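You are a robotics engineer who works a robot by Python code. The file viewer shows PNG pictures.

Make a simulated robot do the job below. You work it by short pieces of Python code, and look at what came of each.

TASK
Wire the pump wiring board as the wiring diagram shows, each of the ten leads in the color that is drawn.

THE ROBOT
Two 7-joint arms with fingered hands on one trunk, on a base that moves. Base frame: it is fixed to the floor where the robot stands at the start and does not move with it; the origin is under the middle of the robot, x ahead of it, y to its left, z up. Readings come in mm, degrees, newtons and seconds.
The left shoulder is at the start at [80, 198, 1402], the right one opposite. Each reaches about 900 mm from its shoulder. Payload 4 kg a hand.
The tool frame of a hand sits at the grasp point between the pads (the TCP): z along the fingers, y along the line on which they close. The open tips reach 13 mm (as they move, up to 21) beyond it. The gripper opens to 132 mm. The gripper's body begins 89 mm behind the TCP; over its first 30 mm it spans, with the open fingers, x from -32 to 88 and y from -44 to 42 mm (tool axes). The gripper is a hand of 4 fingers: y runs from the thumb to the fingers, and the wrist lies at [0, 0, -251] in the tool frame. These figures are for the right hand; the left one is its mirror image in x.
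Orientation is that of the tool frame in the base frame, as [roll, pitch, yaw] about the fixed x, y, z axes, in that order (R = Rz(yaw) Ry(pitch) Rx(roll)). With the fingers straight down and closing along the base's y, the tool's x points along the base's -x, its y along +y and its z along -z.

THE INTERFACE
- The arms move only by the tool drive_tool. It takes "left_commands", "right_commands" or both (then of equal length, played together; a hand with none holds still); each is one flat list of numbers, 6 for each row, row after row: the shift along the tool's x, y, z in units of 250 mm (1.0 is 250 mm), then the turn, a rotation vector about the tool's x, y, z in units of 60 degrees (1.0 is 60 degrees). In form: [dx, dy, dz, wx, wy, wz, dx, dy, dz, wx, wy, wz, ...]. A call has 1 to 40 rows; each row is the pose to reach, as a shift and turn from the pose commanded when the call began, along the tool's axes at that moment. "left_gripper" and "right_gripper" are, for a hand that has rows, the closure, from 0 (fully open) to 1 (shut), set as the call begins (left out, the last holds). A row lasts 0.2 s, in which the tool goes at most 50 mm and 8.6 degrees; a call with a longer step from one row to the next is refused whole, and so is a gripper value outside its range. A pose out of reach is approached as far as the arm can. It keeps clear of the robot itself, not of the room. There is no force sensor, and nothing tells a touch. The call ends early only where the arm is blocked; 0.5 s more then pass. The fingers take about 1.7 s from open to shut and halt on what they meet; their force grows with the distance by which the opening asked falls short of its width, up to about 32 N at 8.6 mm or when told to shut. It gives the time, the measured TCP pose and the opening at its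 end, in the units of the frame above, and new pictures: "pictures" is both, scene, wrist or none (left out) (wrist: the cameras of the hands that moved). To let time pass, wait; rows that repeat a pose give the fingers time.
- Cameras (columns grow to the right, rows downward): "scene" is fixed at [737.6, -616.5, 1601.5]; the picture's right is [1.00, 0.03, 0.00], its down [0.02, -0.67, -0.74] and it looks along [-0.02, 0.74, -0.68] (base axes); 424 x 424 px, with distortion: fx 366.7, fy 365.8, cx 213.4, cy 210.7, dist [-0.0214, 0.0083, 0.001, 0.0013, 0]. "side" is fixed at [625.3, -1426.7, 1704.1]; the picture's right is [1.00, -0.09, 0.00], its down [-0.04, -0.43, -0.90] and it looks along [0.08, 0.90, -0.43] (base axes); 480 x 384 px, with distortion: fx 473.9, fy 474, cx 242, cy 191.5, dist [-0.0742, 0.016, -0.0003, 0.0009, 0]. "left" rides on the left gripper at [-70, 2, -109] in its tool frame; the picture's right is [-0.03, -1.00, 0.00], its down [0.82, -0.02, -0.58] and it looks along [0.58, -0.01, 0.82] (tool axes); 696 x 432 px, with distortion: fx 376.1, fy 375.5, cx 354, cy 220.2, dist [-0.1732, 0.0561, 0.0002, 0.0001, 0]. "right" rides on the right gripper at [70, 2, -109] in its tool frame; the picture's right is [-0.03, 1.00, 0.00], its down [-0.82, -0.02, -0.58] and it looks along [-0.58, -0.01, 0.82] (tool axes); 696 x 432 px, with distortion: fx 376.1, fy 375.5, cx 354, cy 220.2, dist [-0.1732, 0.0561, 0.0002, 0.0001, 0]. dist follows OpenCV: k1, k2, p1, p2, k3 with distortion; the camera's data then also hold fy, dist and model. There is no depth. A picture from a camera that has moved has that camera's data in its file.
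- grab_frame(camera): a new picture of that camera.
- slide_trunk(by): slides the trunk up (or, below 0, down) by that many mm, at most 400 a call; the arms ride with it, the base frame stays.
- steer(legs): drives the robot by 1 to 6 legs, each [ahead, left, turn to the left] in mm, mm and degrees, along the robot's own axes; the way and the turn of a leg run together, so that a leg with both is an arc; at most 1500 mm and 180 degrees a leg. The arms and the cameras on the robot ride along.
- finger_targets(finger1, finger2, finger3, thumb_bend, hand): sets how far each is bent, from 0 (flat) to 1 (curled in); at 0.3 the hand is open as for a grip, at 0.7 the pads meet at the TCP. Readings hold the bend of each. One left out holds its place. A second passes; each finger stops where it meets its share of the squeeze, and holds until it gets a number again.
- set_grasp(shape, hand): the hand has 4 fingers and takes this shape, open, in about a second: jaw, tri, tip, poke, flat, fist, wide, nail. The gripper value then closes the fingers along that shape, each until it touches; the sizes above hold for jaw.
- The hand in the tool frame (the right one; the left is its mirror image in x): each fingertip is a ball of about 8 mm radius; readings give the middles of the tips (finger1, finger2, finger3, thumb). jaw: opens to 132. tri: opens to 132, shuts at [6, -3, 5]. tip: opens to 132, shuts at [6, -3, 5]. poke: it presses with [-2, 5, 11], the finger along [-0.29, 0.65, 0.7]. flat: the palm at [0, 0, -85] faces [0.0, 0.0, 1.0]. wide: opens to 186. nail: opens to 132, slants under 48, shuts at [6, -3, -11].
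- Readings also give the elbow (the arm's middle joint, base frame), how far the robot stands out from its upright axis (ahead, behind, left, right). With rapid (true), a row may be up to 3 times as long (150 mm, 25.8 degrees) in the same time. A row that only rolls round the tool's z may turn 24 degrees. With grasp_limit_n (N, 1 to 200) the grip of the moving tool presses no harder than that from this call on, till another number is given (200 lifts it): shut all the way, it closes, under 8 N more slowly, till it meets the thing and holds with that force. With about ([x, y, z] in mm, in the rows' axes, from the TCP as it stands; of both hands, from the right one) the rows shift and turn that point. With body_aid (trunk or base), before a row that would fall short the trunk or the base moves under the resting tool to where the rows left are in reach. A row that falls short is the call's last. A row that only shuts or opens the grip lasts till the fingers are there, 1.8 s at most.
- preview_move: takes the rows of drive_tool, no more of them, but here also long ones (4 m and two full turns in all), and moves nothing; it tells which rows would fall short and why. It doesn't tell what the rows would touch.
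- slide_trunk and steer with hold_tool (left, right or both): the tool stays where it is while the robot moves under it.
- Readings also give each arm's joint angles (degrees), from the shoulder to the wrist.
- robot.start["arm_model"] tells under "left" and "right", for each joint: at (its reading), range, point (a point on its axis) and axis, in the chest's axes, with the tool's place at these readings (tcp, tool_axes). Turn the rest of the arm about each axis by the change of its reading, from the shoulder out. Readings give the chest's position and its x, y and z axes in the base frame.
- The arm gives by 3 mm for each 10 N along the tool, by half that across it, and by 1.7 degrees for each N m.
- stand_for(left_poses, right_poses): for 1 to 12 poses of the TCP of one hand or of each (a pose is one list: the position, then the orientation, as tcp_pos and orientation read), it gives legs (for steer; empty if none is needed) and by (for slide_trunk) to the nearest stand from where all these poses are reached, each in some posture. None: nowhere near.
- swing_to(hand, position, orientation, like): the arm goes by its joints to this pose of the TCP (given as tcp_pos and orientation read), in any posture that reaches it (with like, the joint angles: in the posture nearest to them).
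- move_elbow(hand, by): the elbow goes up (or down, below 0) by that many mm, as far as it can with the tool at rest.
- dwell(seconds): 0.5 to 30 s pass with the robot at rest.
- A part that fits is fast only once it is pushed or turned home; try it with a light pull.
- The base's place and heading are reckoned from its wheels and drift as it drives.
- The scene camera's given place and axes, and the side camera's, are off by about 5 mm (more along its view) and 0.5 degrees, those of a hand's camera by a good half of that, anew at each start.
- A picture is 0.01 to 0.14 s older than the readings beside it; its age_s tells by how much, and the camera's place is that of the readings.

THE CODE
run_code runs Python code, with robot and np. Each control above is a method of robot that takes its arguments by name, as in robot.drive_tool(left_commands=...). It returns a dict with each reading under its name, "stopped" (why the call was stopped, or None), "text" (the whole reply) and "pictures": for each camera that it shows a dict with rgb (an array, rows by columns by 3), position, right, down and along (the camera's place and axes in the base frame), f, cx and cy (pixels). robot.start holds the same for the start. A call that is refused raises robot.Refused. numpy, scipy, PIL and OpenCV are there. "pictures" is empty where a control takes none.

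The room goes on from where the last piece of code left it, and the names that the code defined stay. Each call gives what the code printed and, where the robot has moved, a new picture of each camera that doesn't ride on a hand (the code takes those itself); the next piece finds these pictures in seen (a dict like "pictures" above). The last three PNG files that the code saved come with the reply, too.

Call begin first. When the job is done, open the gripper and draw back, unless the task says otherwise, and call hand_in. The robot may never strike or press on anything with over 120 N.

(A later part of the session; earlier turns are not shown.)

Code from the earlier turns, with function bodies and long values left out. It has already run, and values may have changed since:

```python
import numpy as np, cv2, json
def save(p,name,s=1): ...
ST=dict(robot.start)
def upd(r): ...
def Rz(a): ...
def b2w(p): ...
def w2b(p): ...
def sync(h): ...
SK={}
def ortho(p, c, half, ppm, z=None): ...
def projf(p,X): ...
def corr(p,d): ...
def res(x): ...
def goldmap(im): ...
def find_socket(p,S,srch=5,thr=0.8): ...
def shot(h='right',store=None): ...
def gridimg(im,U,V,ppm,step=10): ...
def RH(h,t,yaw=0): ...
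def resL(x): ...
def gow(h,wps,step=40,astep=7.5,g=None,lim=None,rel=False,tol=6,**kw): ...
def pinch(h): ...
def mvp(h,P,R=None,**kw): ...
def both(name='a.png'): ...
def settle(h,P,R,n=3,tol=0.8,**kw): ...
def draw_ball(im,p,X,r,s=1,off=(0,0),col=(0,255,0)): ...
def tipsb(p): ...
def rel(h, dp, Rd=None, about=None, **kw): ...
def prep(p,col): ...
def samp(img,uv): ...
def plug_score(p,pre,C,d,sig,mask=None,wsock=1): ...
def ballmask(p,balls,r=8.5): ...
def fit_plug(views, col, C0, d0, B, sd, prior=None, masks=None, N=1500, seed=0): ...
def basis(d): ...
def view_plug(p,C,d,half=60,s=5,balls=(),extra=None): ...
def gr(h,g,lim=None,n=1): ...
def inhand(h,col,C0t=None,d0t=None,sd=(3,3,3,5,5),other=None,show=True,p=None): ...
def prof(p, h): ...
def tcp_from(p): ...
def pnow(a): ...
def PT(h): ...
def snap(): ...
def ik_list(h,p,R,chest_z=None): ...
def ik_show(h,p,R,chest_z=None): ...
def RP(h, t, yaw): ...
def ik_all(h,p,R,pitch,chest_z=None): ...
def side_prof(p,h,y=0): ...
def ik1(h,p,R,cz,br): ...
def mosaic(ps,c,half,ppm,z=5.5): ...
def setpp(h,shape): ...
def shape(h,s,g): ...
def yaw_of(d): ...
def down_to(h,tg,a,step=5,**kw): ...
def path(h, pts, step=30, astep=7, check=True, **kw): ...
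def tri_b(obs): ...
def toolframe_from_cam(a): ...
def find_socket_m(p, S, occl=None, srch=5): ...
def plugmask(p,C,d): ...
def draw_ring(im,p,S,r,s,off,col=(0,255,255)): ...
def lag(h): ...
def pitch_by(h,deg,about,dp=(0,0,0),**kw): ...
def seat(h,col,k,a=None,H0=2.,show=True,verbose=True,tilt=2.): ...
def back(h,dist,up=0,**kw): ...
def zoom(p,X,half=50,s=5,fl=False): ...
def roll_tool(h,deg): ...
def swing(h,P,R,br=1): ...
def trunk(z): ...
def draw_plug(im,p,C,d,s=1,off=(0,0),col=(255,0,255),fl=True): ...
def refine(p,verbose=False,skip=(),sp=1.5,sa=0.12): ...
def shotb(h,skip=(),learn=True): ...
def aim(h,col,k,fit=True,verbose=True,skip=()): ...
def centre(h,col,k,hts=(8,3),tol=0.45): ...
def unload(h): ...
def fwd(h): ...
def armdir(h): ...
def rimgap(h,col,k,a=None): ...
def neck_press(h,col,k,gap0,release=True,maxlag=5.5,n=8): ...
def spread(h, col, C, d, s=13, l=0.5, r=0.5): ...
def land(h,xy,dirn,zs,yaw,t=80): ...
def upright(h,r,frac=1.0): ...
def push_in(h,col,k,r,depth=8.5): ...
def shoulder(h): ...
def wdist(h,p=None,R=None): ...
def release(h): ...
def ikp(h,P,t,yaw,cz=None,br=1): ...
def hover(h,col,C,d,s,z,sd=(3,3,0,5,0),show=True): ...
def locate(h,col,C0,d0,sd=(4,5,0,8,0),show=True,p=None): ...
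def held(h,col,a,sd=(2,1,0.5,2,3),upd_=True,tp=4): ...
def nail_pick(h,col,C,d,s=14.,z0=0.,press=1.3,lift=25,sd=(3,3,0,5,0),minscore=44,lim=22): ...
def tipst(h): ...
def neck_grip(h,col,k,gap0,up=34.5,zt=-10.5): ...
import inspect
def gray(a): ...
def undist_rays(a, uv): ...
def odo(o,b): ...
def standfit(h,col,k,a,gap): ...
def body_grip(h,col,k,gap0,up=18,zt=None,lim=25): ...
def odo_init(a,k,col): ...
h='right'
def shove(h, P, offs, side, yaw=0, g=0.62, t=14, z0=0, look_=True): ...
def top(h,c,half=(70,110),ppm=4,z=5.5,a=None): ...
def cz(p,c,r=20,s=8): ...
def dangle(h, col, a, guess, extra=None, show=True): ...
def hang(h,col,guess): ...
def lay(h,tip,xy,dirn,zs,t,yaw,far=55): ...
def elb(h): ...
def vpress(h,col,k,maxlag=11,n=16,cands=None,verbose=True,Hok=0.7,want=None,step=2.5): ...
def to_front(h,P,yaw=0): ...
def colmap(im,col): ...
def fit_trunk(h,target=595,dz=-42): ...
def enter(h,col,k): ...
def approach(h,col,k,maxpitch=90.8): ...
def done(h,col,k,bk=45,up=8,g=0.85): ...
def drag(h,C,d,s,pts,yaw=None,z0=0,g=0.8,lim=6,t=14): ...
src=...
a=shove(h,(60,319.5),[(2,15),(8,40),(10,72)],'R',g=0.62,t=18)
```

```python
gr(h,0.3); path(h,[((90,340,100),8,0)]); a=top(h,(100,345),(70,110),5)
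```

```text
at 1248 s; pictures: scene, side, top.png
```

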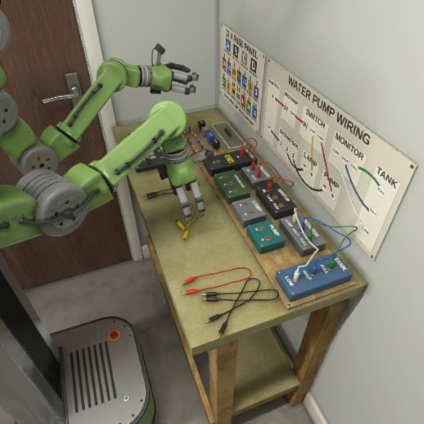

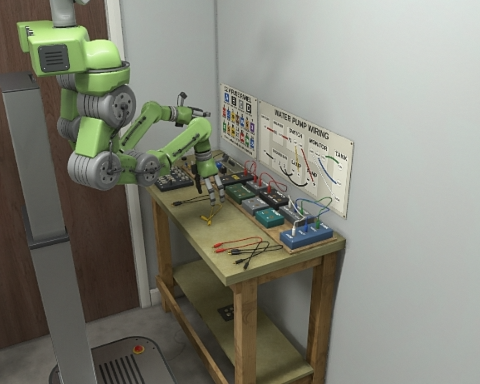

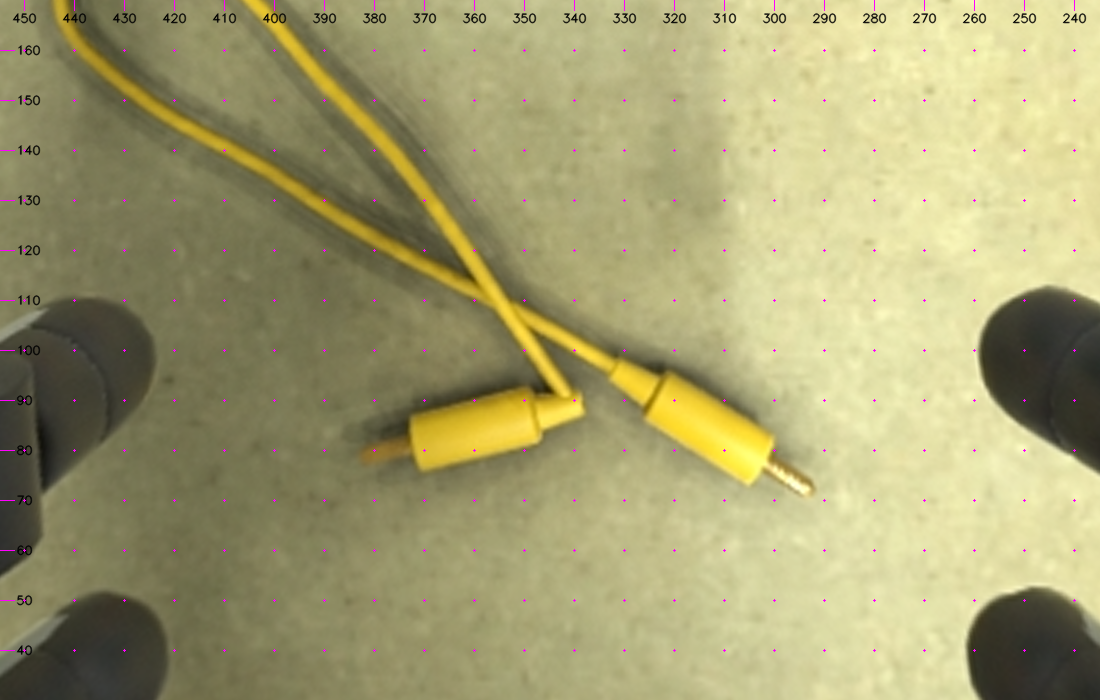

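```python
a=drag(h,(82,371.5),(-0.24,0.97),10,[(76,390,-60),(66,412,-35),(55,425,-10)],g=0.87); top(h,(90,400),a=a,ppm=5);
```

```text
at 1263 s; pictures: scene, side, drag.png, top.png
```

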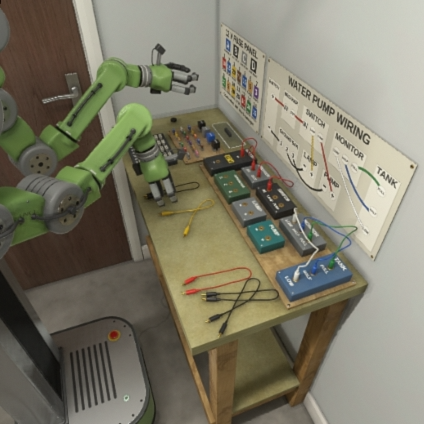

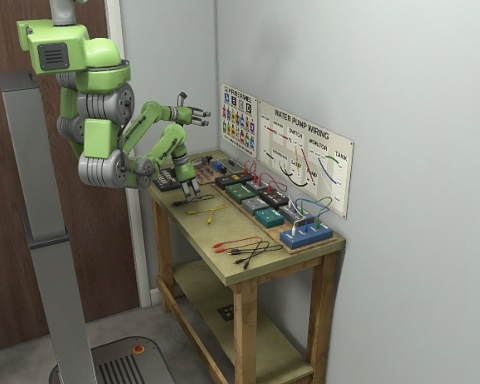

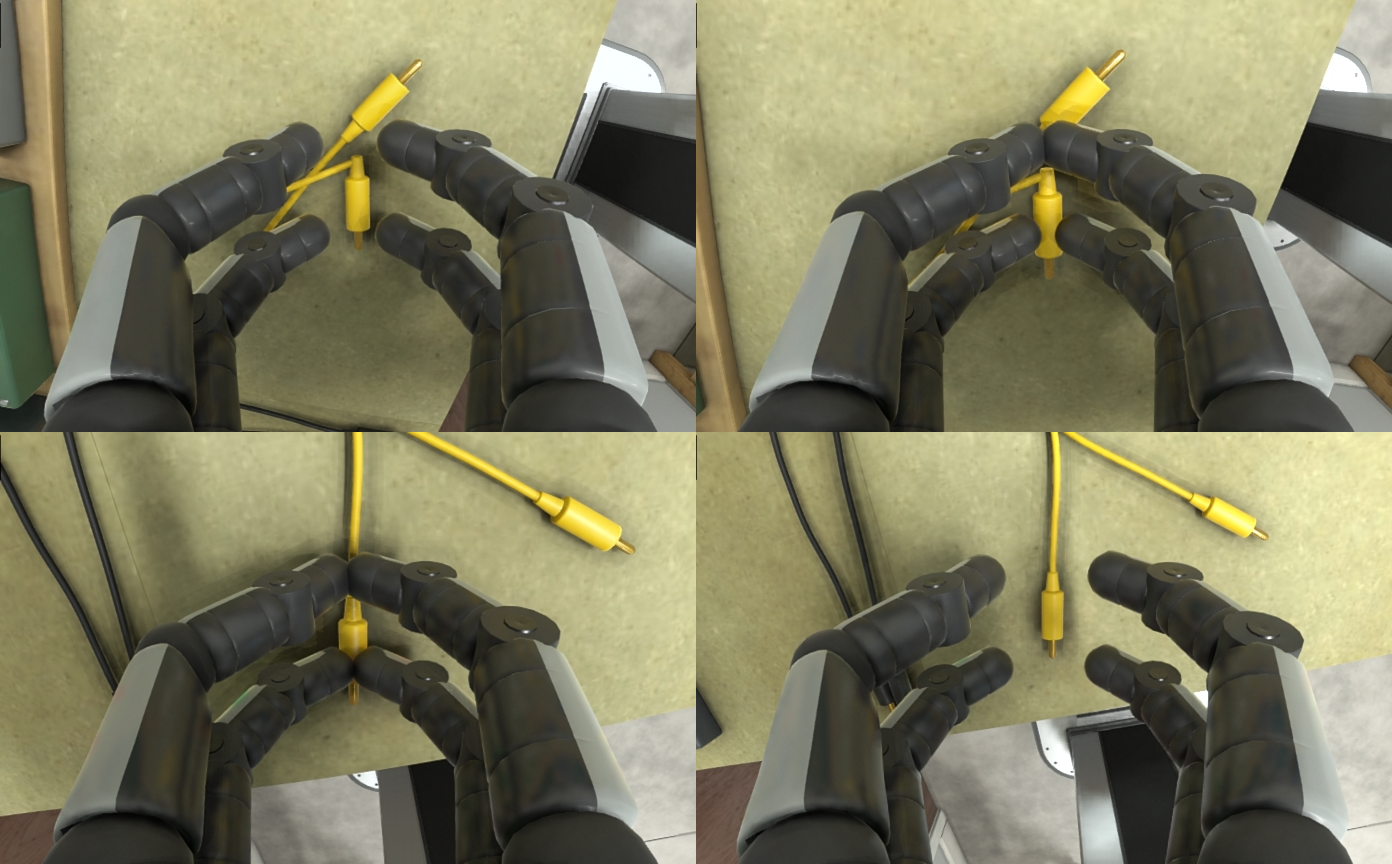

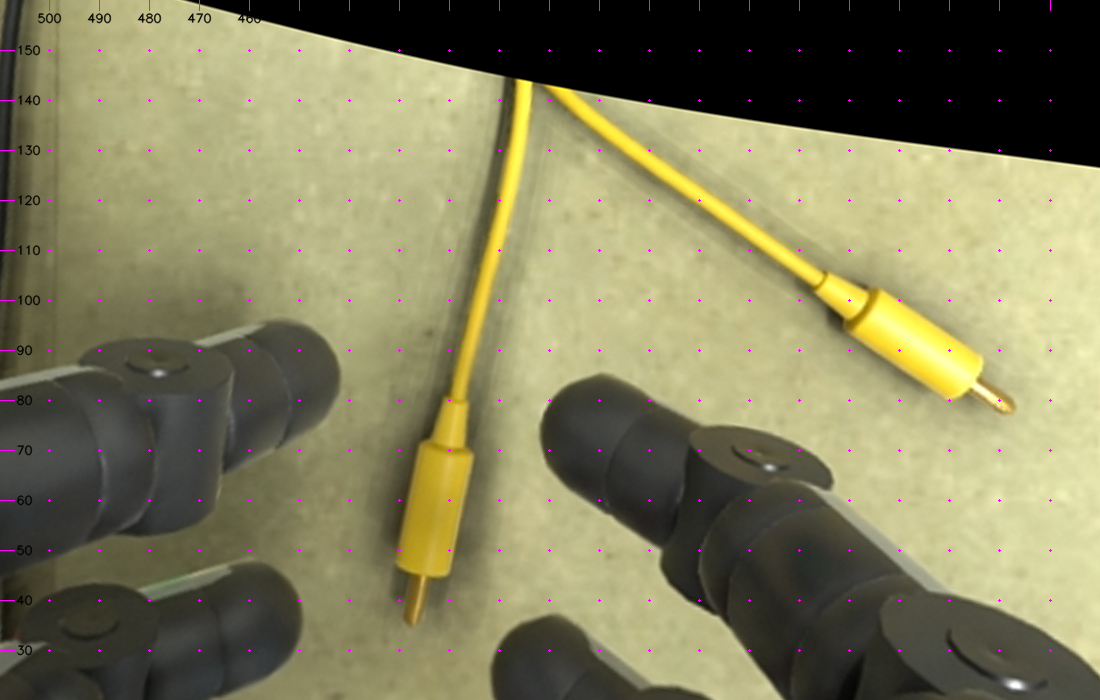

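```python
shape(h,'nail',0.85); upd(robot.dwell(seconds=0.5))
nail_pick(h,'yellow',(46,425.5,5.5),(-0.985,0.17,0),s=16.5)
```

```text
plug [ 46.46 423.15   5.5 ] yaw -11 score 51.8
down [ 64.59 421.5    8.7 ] target [ 62.63 419.9    8.5 ]
[0.77, 0.74, 0.74, 0.85] [[17.5, 4.0, -11.2], [-17.2, 10.1, -11.2], [-18.1, -10.3, -11.2], [17.6, -5.1, -10.5]] 0.0
held [-35.68   0.3   -6.44] [ 0.04 -4.87] score 45
at 1274 s; pictures: scene, side, loc.png
```

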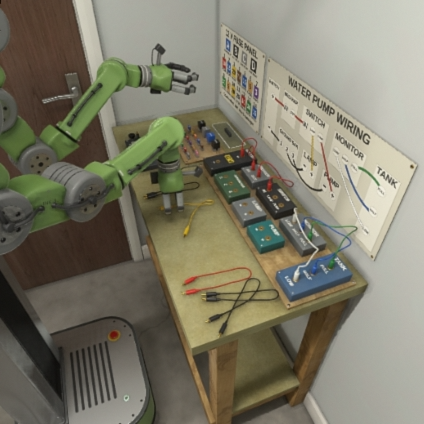

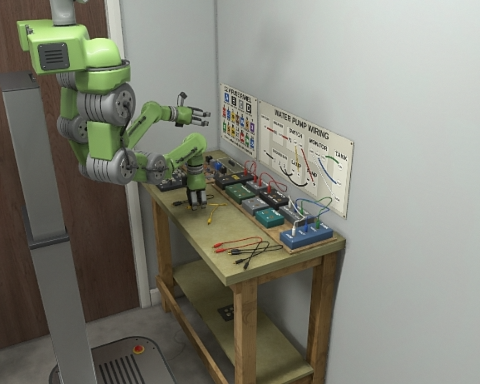

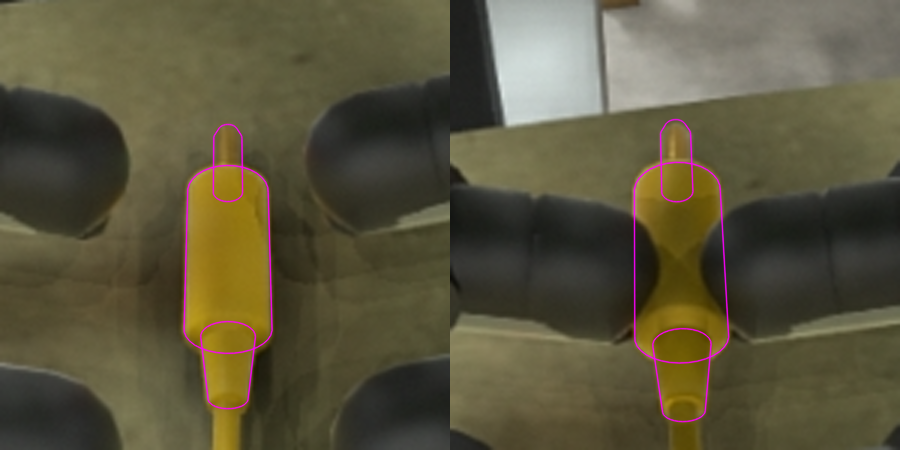

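```python
ok=path(h,[((90,415,110),8,-8),((130,400,220),35,-8),((150,400,325),65,-12),((180,430,345),80,-12),((222,455,335),80,-12)],step=18)
upd(robot.dwell(seconds=3)); a=shot(h); C,d,s,Ct,dt=held(h,'yellow',a); print(ok,Ct,np.degrees(dt[1:]),s,ST['right_joint angles'],pinch(h))
X=hang(h,'yellow',pinch(h)+Rz(-12)@[40,0,-228]); save(a['rgb'],'w.png',1.3)
im,U,V=ortho(a,[290,440,39.8],(70,110),4); save(gridimg(im,U,V,4,10),'top.png')
```

```text
True [-36.29   0.49  -6.49] [ 0.41 -5.07] 49.79207835483134 [-55.6, -3.8, 66.0, 47.2, 83.1, 85.4, -48.9] [221.96 456.37 334.28]
hang [245.29 465.17 114.57] [2.87 3.81 2.79]
at 1284 s; pictures: scene, side, z.png, w.png, top.png
```

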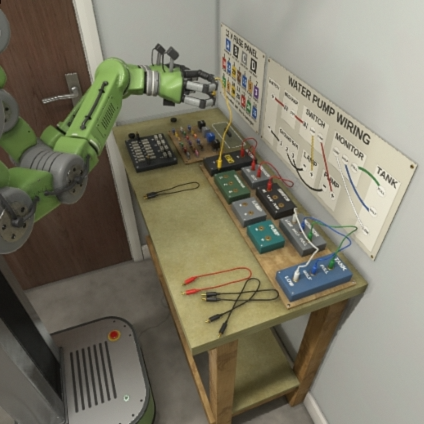

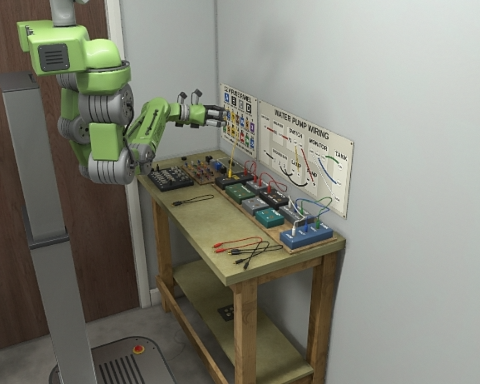

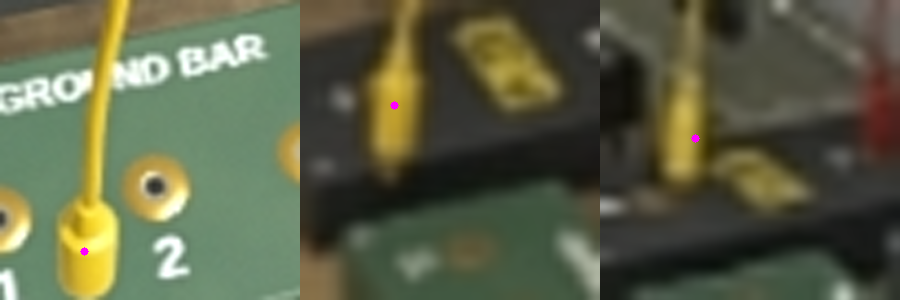

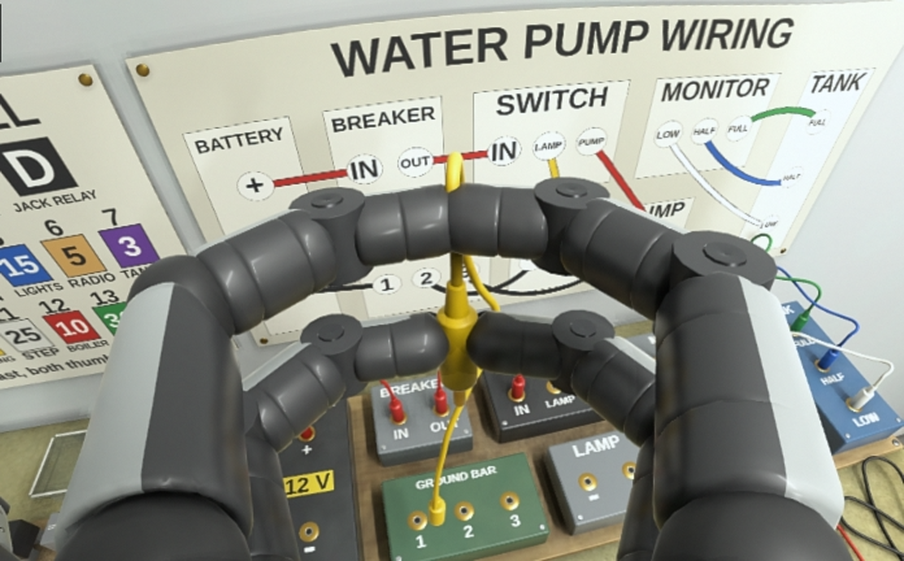

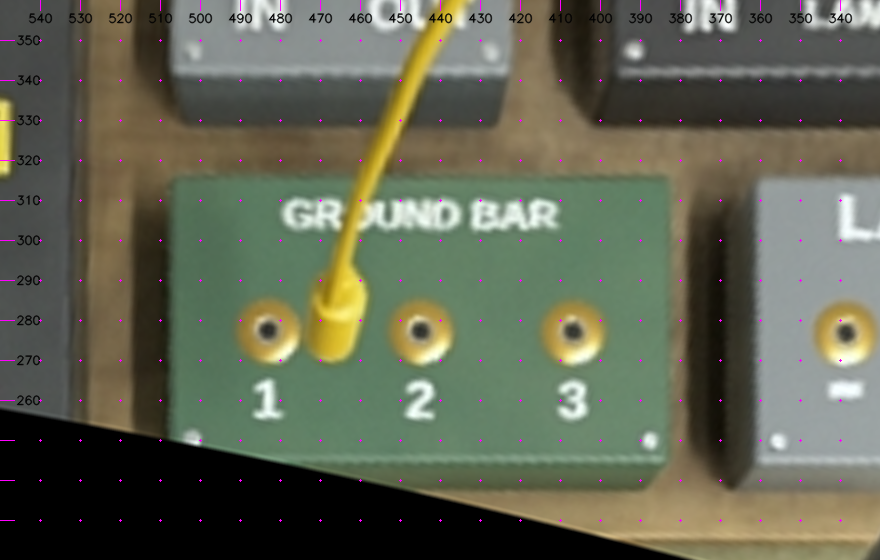

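```python
lay(h,X-[2,-1,25],(264,468),(0.45,-0.89),39.8,80,-12); print(pinch(h))
print(ikp(h,(300,320,105),90,10,cz=1320),ikp(h,(374,335,57),90,18,cz=1320))
ok=path(h,[((262,385,175),85,-8),((275,322,125),90,0)],step=10); a=shot(h)
upd(robot.slide_trunk(by=-65.,hold_tool=h)); sync('left'); sync('right')
ok=ok and path(h,[((325,318,105),90,12),((363,331,97),90,18)],step=8); fit_trunk(h,dz=-40); b=shot(h); print(ok)
save(np.hstack([a['rgb'],b['rgb']]),'w.png')
```

```text
[265.64 408.72 222.33]
pit -20..0 j5 28..85 j6 28..16 j7 49..-3 pit -25..-10 j5 -8..-6 j6 29..11 j7 83..90
chest 1347.3 wd 568 [-17.7, 1.5, 34.1, 42.7, -10.0, 13.9, 92.8] [-145.81  167.59  214.3 ]
True
at 1304 s; pictures: scene, side, land.png, w.png
```

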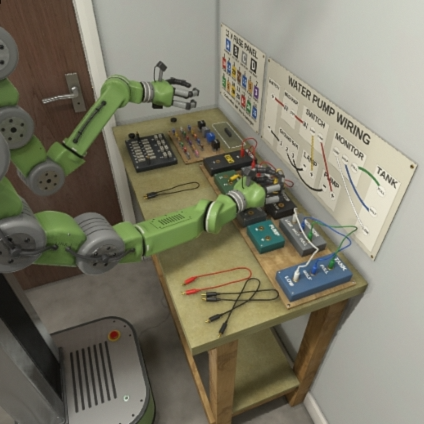

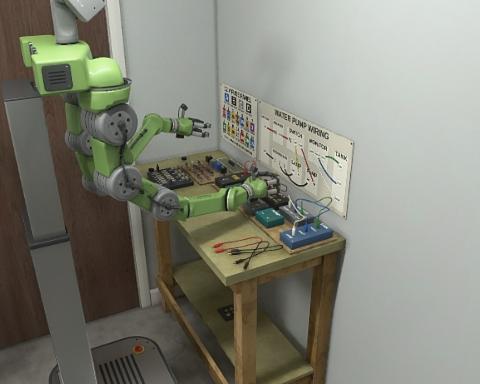

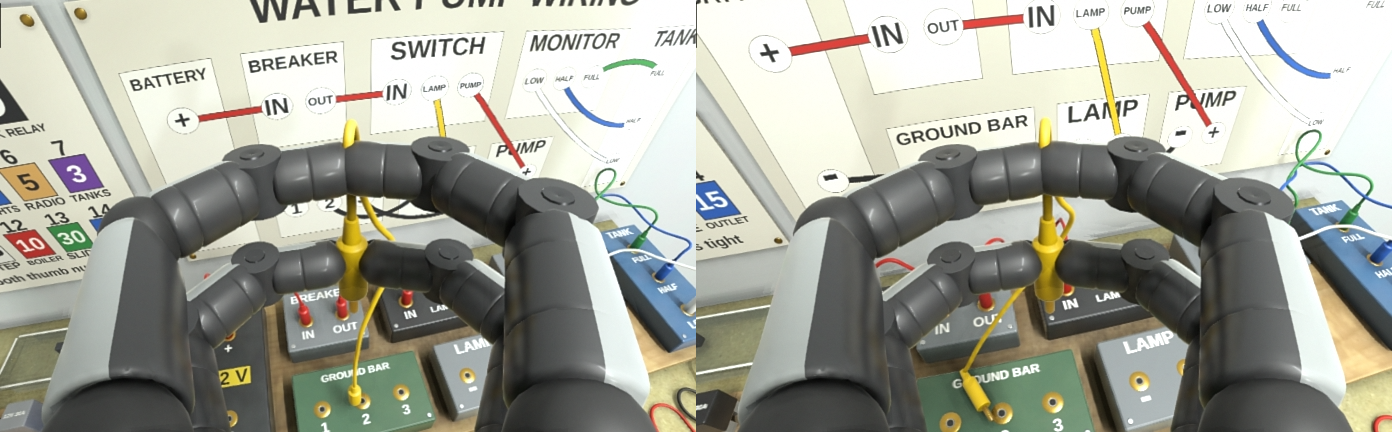

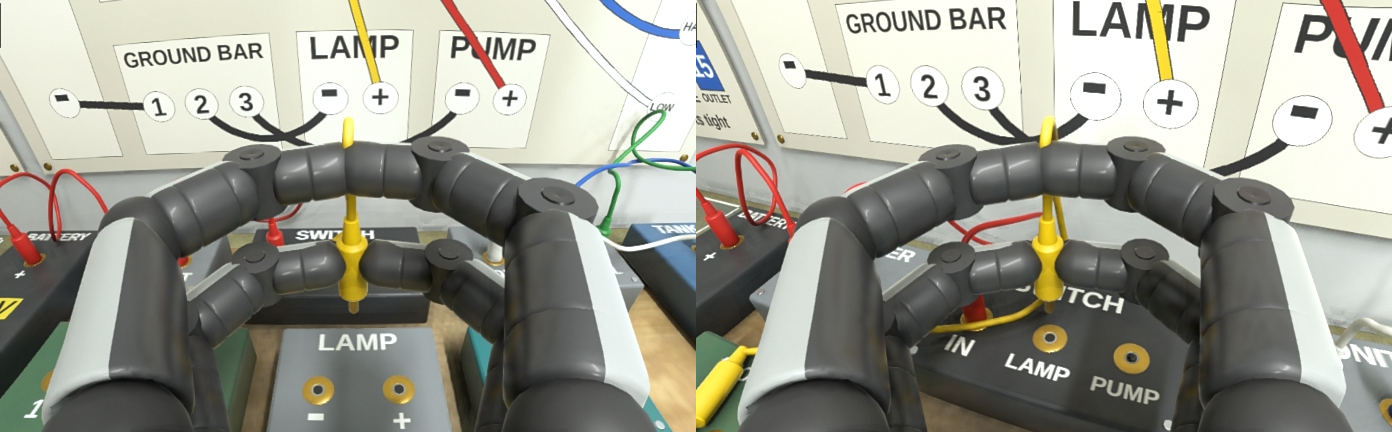

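```python
r=approach(h,'yellow','SL',maxpitch=90.6)
```

```text
Ct [-35.99   0.2   -6.59] tilt [-4.92 -1.82] sc 53 | n 2 [ 0.1  -0.19 -0.37] off [0.09 0.03] err 0.020 | tip-sock [-0.06  0.17 17.  ]
Ct [-35.99   0.2   -6.59] tilt [-4.87 -1.72] sc 0 | n 1 [ 0.2   0.31 -0.13] off [ 1.09 -0.02] err 0.033 | tip-sock [-0.36 -0.16  8.37]
elbow [-128.49  173.06  213.9 ] wd 590 pitch 90.0
at 1306 s; pictures: scene, side, w.png, aim.png
```

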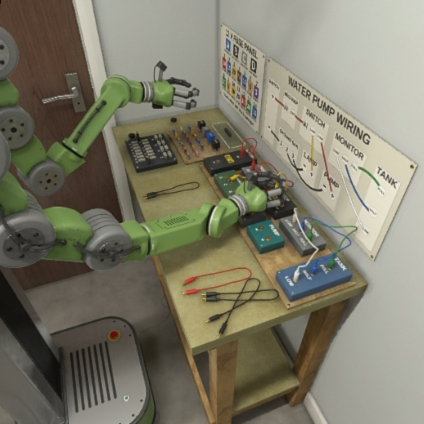

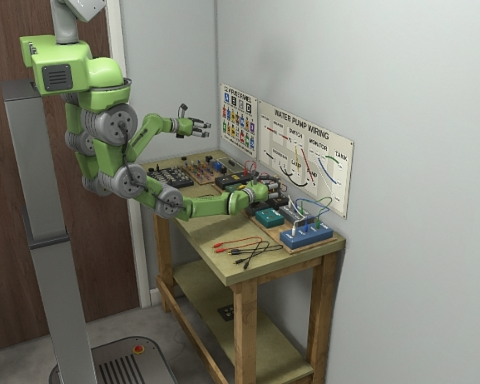

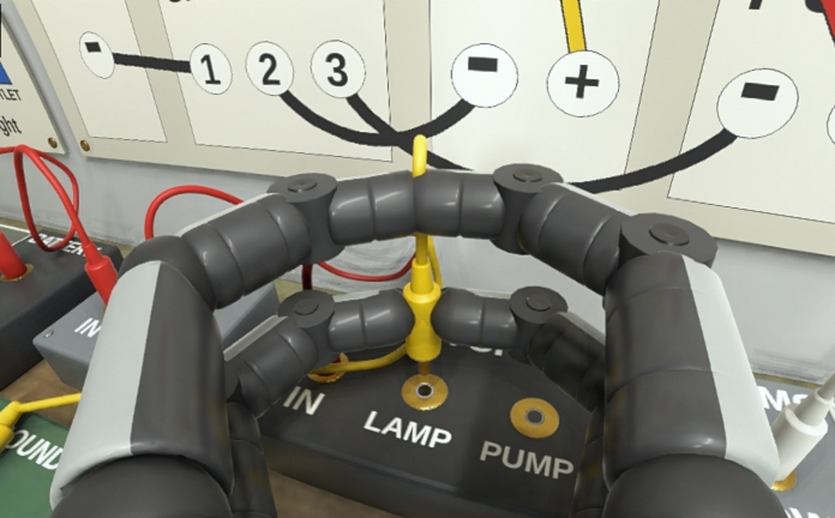

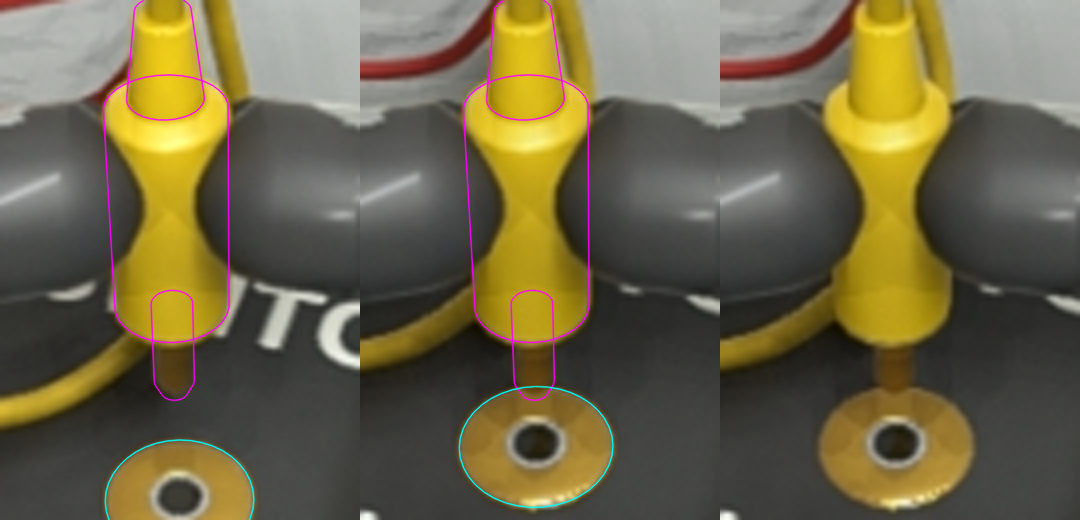

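```python
H=enter(h,'yellow','SL')
if 5<H<11: H=vpress(h,'yellow','SL',Hok=1.0)
```

```text
Ct [-35.99   0.2   -6.59] tilt [-4.91 -1.82] sc 0 | n 1 [ 0.2   0.31 -0.13] off [ 0.47 -1.57] err 0.035 | tip-sock [0.05 0.36 2.85]
lag [2.53 1.37 1.91] tip-sock [ 1.33  0.37 -2.77] [ 0.89  0.42 -4.7 ] H 4.3
after entry [ 0.88  0.41 -4.7 ]
at 1313 s; pictures: scene, side, push.png
```

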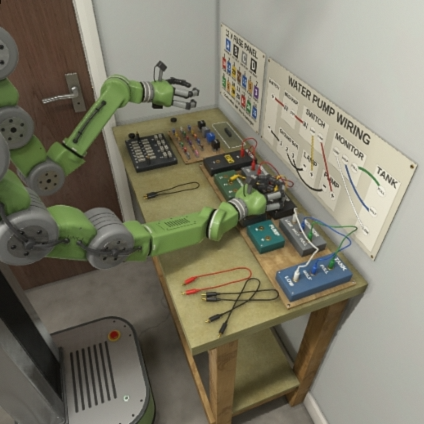

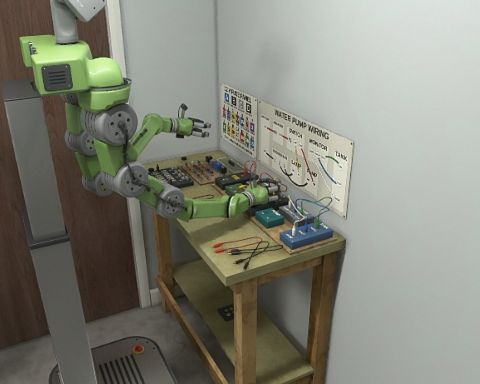

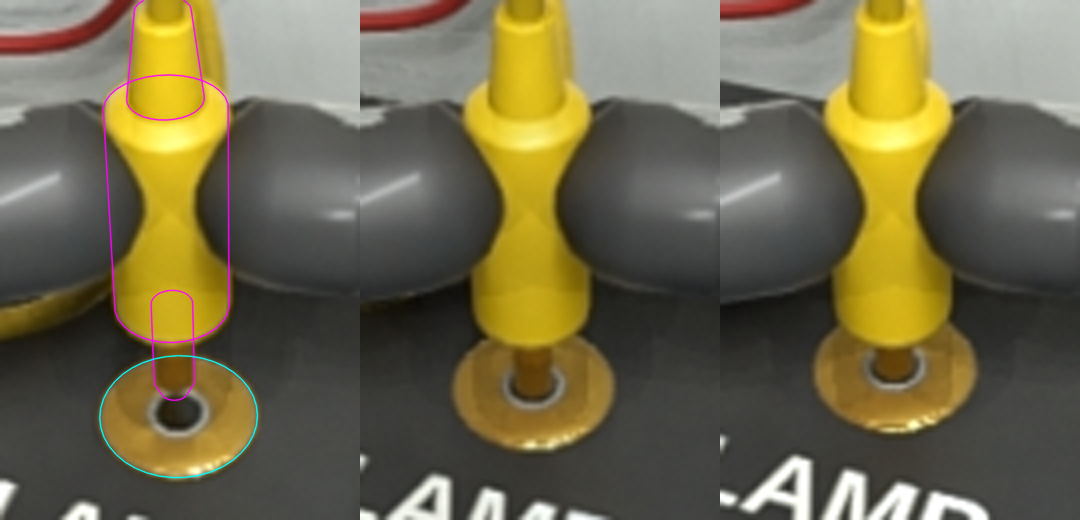

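```python
_rimgap0=rimgap
def rimgap(h,col,k,a=None):
    if col in('red','blue','green'): return _rimgap0(h,col,k,a)
    a=a or shotb(h,skip=(k,),learn=False); S=SK[k]; cp=w2b(a['position']); e=cp[:2]-S[:2]; el=np.arctan2(cp[2]-S[2],np.linalg.norm(e)); e=np.r_[e/np.linalg.norm(e),0]; n=np.cross([0,0,1],e)
    ppm=12; T,N=np.meshgrid(np.arange(-10,14,1/ppm),np.arange(-11,11,1/ppm),indexing='ij')
    uv=projf(a,b2w(S+T[...,None]*e+N[...,None]*n)).astype(np.float32); im=cv2.remap(a['rgb'],uv[...,0],uv[...,1],cv2.INTER_CUBIC)
    g=goldmap(im); rows=g[int(14*ppm):int(17*ppm)]; cx=int(np.clip(round((rows.sum(0)*np.arange(im.shape[1])).sum()/max(rows.sum(),1)),20,240))
    pr=im[:,cx-10:cx+11].astype(float).mean(1); t=T[:,0]; R,G,B=pr.T; sat=(R-B)/(R+15)
    io=np.where((sat>0.33)&(t>3)&(R>G))[0]; io=io.max() if len(io) else int(18*ppm)
    if col=='yellow': f=((G/(R+1)>0.79)&(B/(R+1)<0.36)).astype(float)
    elif col=='black': f=((sat<0.22)&(pr.mean(1)<95)).astype(float)
    else: f=((sat<0.25)&(pr.mean(1)>70)).astype(float)
    w=int((3.2 if col!='yellow' else 2)*ppm); i=io-int(1.6*ppm)
    while i>w and not(f[i]>0 and f[i-w:i].mean()>0.9): i-=1
    H=((io-i)/ppm-2.6)*np.tan(el)
    im=im.copy(); cv2.line(im,(0,io),(40,io),(0,255,255),1); cv2.line(im,(0,i),(40,i),(255,0,255),1); cv2.putText(im,'%s H %.1f'%(k,H),(5,18),0,.55,(255,0,255) if col!='black' else (255,255,255),2,cv2.LINE_AA)
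    return H,im
H,im=rimgap(h,'yellow','SL'); print(H)
if 6<H<10.5: H=vpress(h,'yellow','SL',Hok=1.0)
else: save(im,'g.png')
```

```text
9.78112020289289
stand gap 9.9 lean [ 0.01 -0.05] sc 51 H0 9.8
down/load: 2.1/0.4(-0.8,-0.3)H6.8 3.1/1.9(-0.2,-0.0)H6.4 3.6/3.9(-0.0,-0.2)H5.9 4.5/5.5(0.1,0.2)H5.2 8.7/3.8(-0.3,0.0)H1.7 9.0/6.0(-0.2,0.0)H1.4 9.1/8.4(-0.1,0.0)H1.3 9.3/10.7(-0.1,-0.0)H1.5 9.4/10.9(-0.0,0.0)H1.5 9.4/11.0(-0.0,0.0)H1.6 9.4/11.0(-0.0,0.1)H1.5 9.4/11.0(-0.0,0.0)H1.5 9.4/10.9(0.1,0.0)H1.5 9.4/11.0(0.1,-0.0)H1.5 9.5/11.0(0.0,0.0)H1.6 9.5/11.0(0.1,0.1)H1.5 (62, 32)
at 1325 s; pictures: scene, side, w.png, press.png
```

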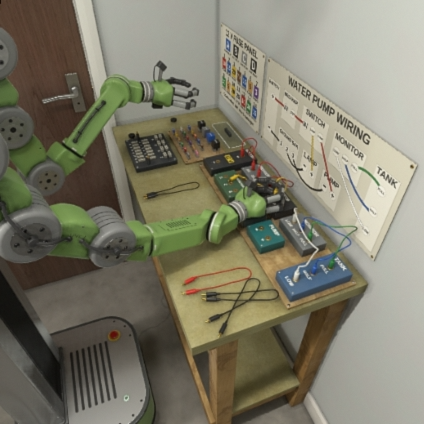

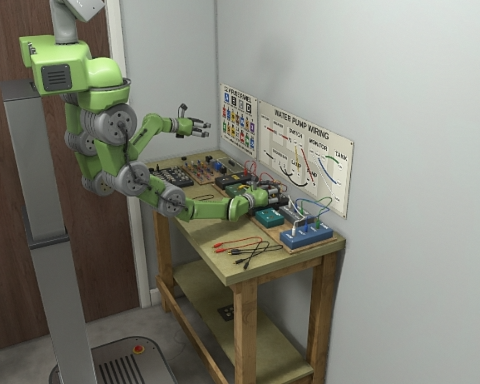

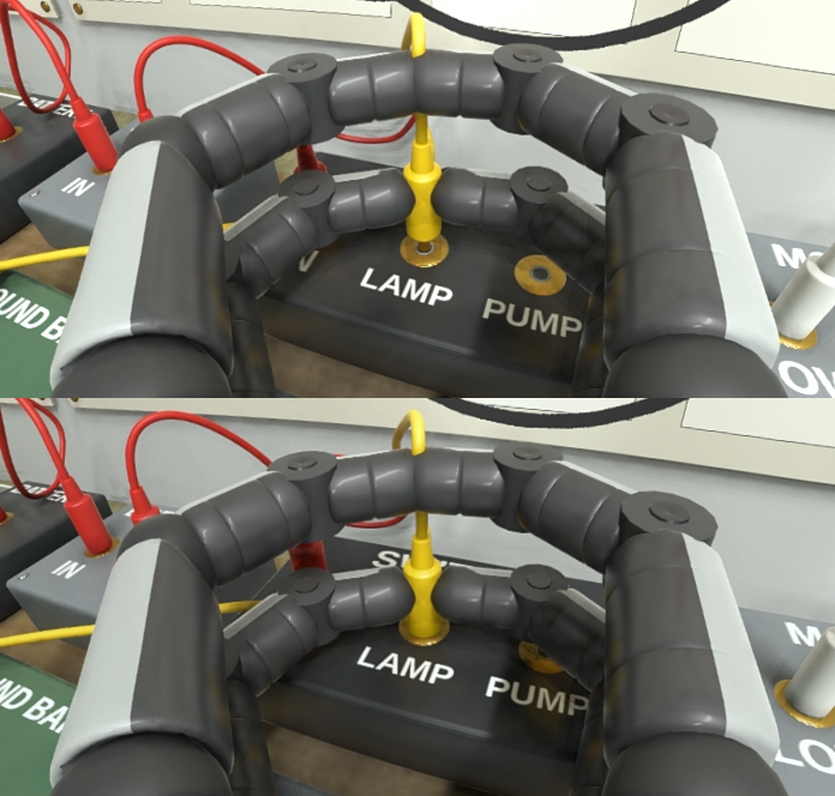

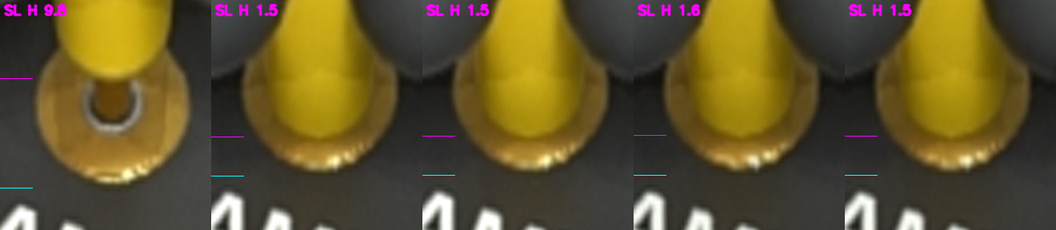

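```python
RG_SRC=inspect.getsource(rimgap).replace("io=io.max() if len(io) else int(18*ppm)","io=io.max()-7 if len(io) else int(18*ppm)"); exec(RG_SRC)
a=done(h,'yellow','SL'); save(a['rgb'],'w.png',1.3)
path(h,[((315,280,92),90,5),((322,228,88),90,-5)],step=12); a=shotb(h); H,im=rimgap(h,'white','ML',a); print('ML',H,_rimgap0(h,'white','ML',a)[0]); save(im,'g2.png')
```

```text
SL after release H 0.5, from afar 0.9
ML 0.3588702764912463 0.8074581221053042
at 1330 s; pictures: scene, side, g.png, w.png, g2.png
```

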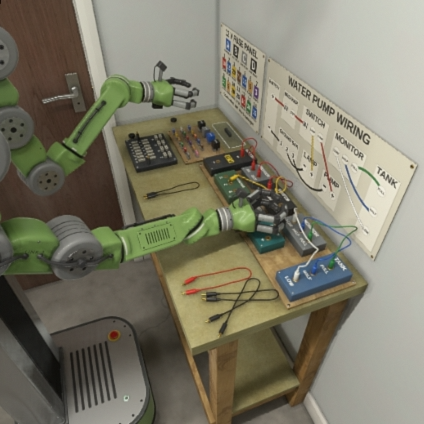

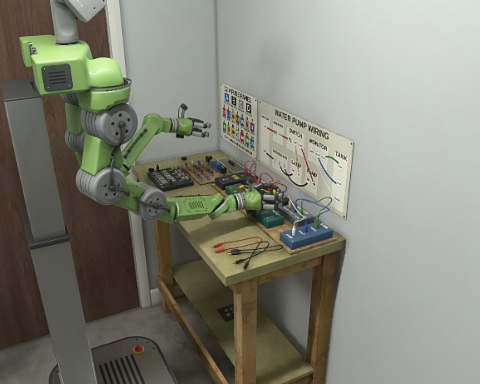

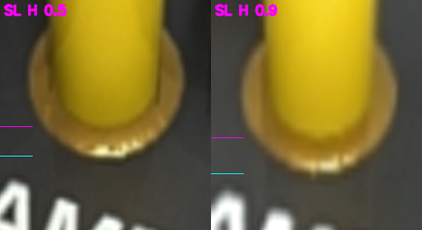

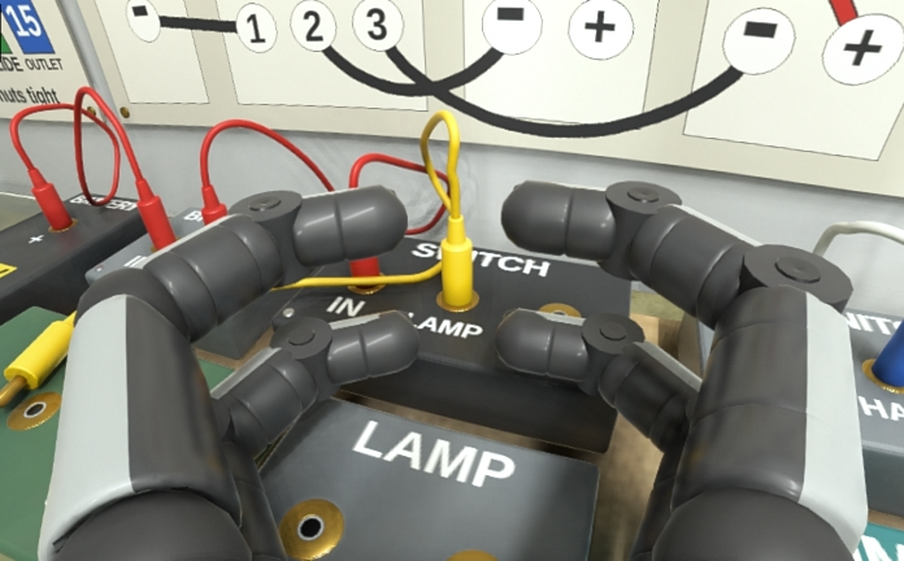

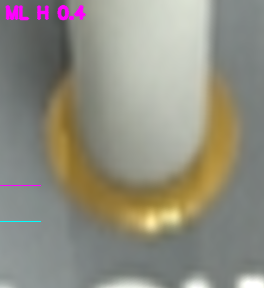

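```python
back(h,25,10,step=10)
to_front(h,(100,120,120)); gr(h,0.2); upd(robot.dwell(seconds=0.8)); a=top(h,(110,110),(110,140),4.5)
```

```text
True [1.4, -36.1, 85.3, 55.7, 139.9, 119.5, -132.8] 1387.2
at 1340 s; pictures: scene, side, top.png
```

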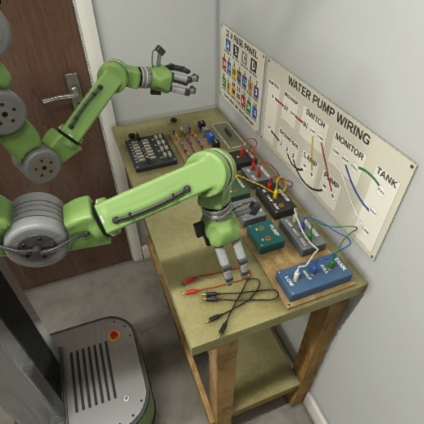

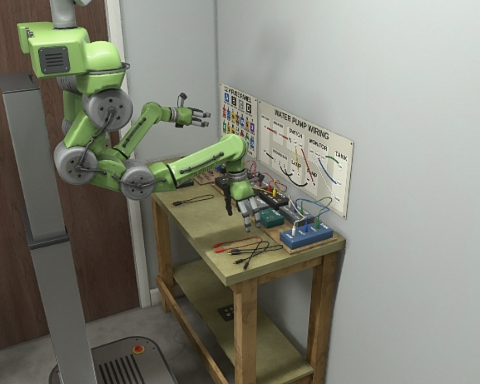

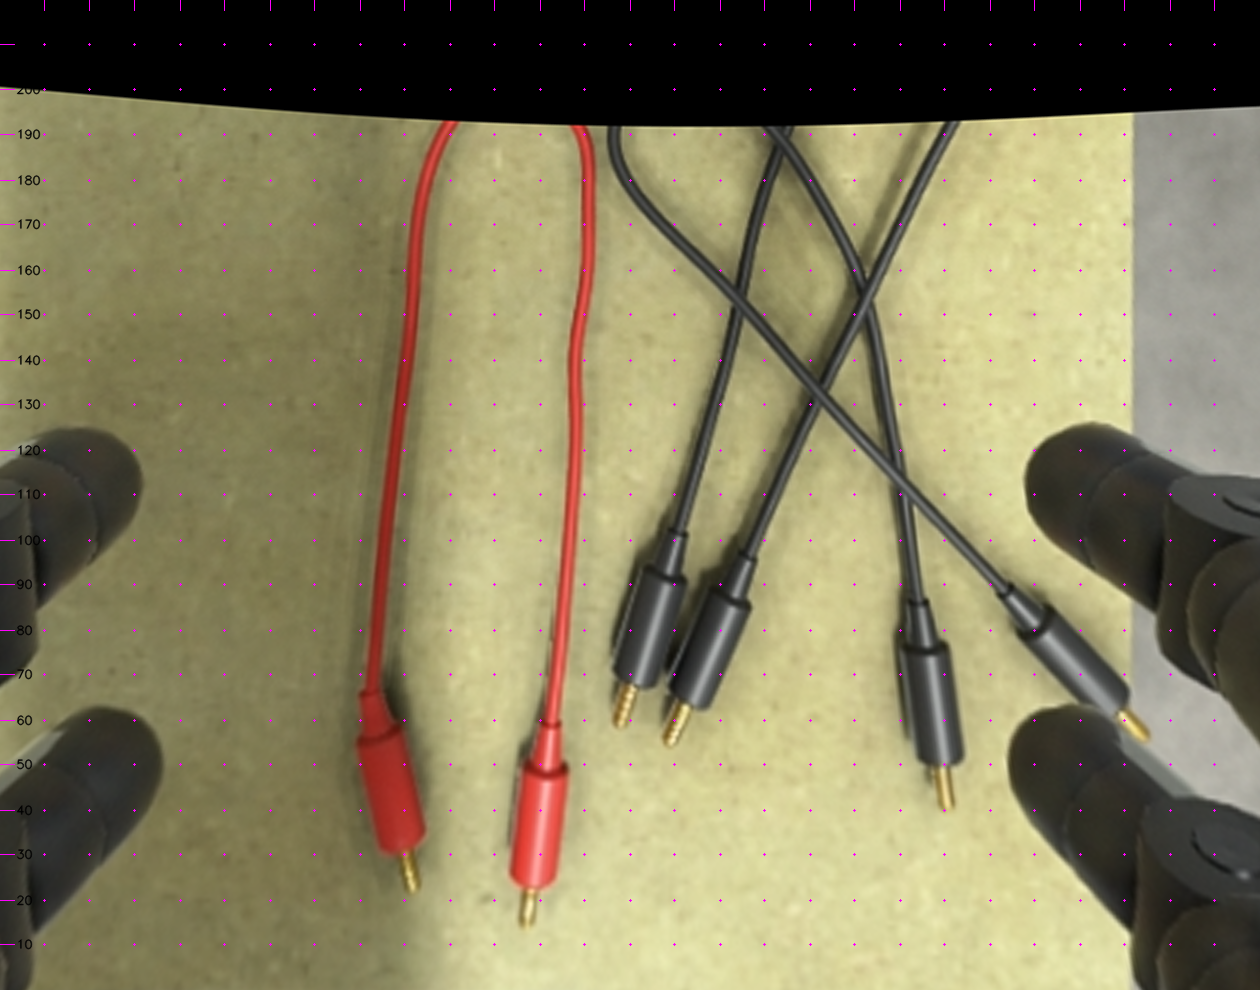

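```python
a=drag(h,(33,160.7),(-0.97,-0.25),13,[(52,190,0),(62,225,-18)],g=0.88)
C,d,_=locate(h,'red',(50,229,5.5),(-0.95,0.3,0),sd=(6,6,0,15,0),p=a)
```

```text
plug [ 48.35 232.31   5.5 ] yaw -26 score 55.6
at 1354 s; pictures: scene, side, drag.png, loc.png
```

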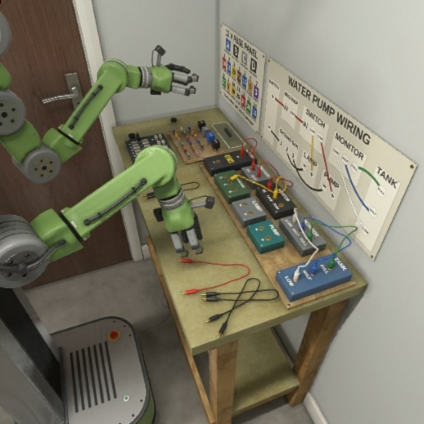

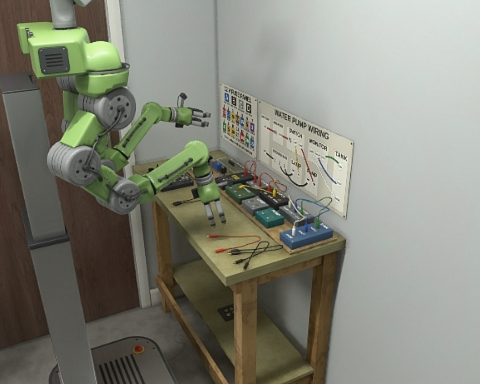

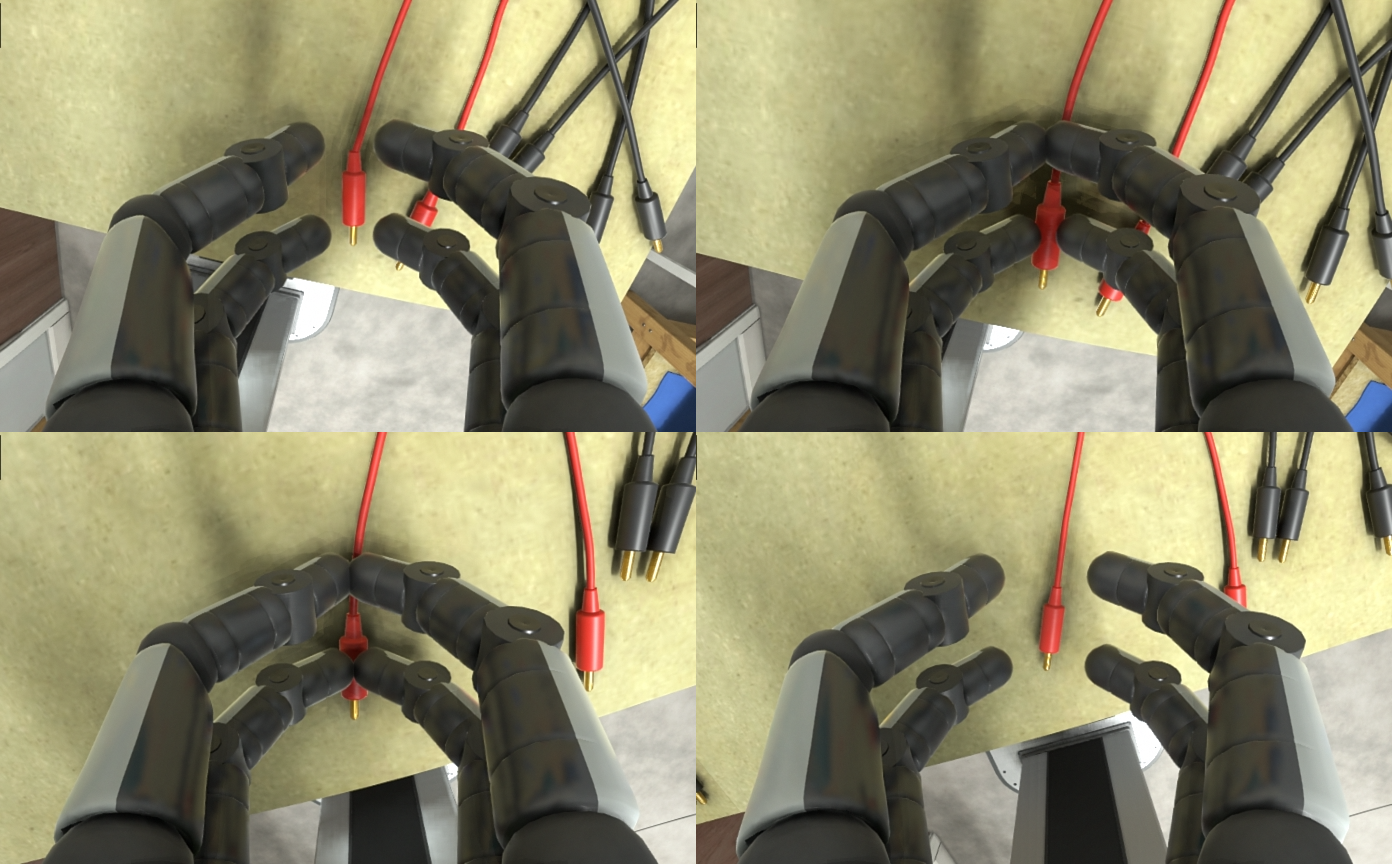

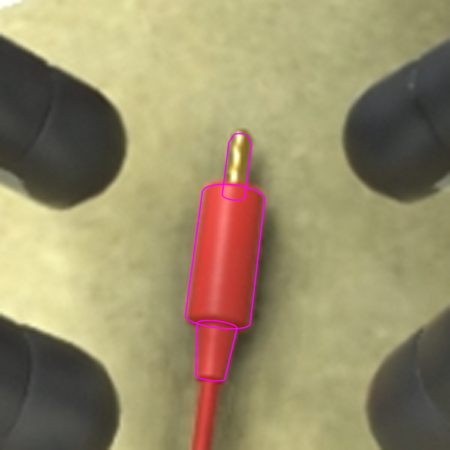

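```python
shape(h,'nail',0.85); upd(robot.dwell(seconds=0.5))
nail_pick(h,'red',C,d,s=16.5)
ok=path(h,[((85,215,110),8,-22),((115,200,220),35,-22),((135,200,325),65,-25),((180,260,350),80,-22),((230,345,335),80,-20)],step=18)
upd(robot.dwell(seconds=3)); a=shot(h); C,d,s,Ct,dt=held(h,'red',a); print(ok,Ct,np.degrees(dt[1:]),s,ST['right_joint angles'],pinch(h))
X=hang(h,'red',pinch(h)+Rz(-20)@[35,0,-228]); save(a['rgb'],'w.png',1.3)
```

```text
plug [ 48.83 229.98   5.5 ] yaw -26 score 52.6
down [ 63.25 223.46   8.37] target [ 63.66 222.74   8.5 ]
[0.76, 0.74, 0.74, 0.84] [[18.1, 6.0, -10.1], [-18.4, 10.0, -12.2], [-17.2, -10.3, -11.5], [18.3, -7.7, -9.9]] 0.1
held [-36.71   0.88  -7.11] [ 1.32 -6.67] score 45
True [-36.28   0.6   -8.26] [  0.93 -10.45] 52.985853443261426 [-47.0, -13.4, 65.0, 64.2, 84.8, 87.8, -56.6] [231.55 345.74 334.38]
hang [261.6  321.71 121.15] [ 6.47  7.12 10.11]
at 1374 s; pictures: scene, side, loc.png, z.png, w.png
```

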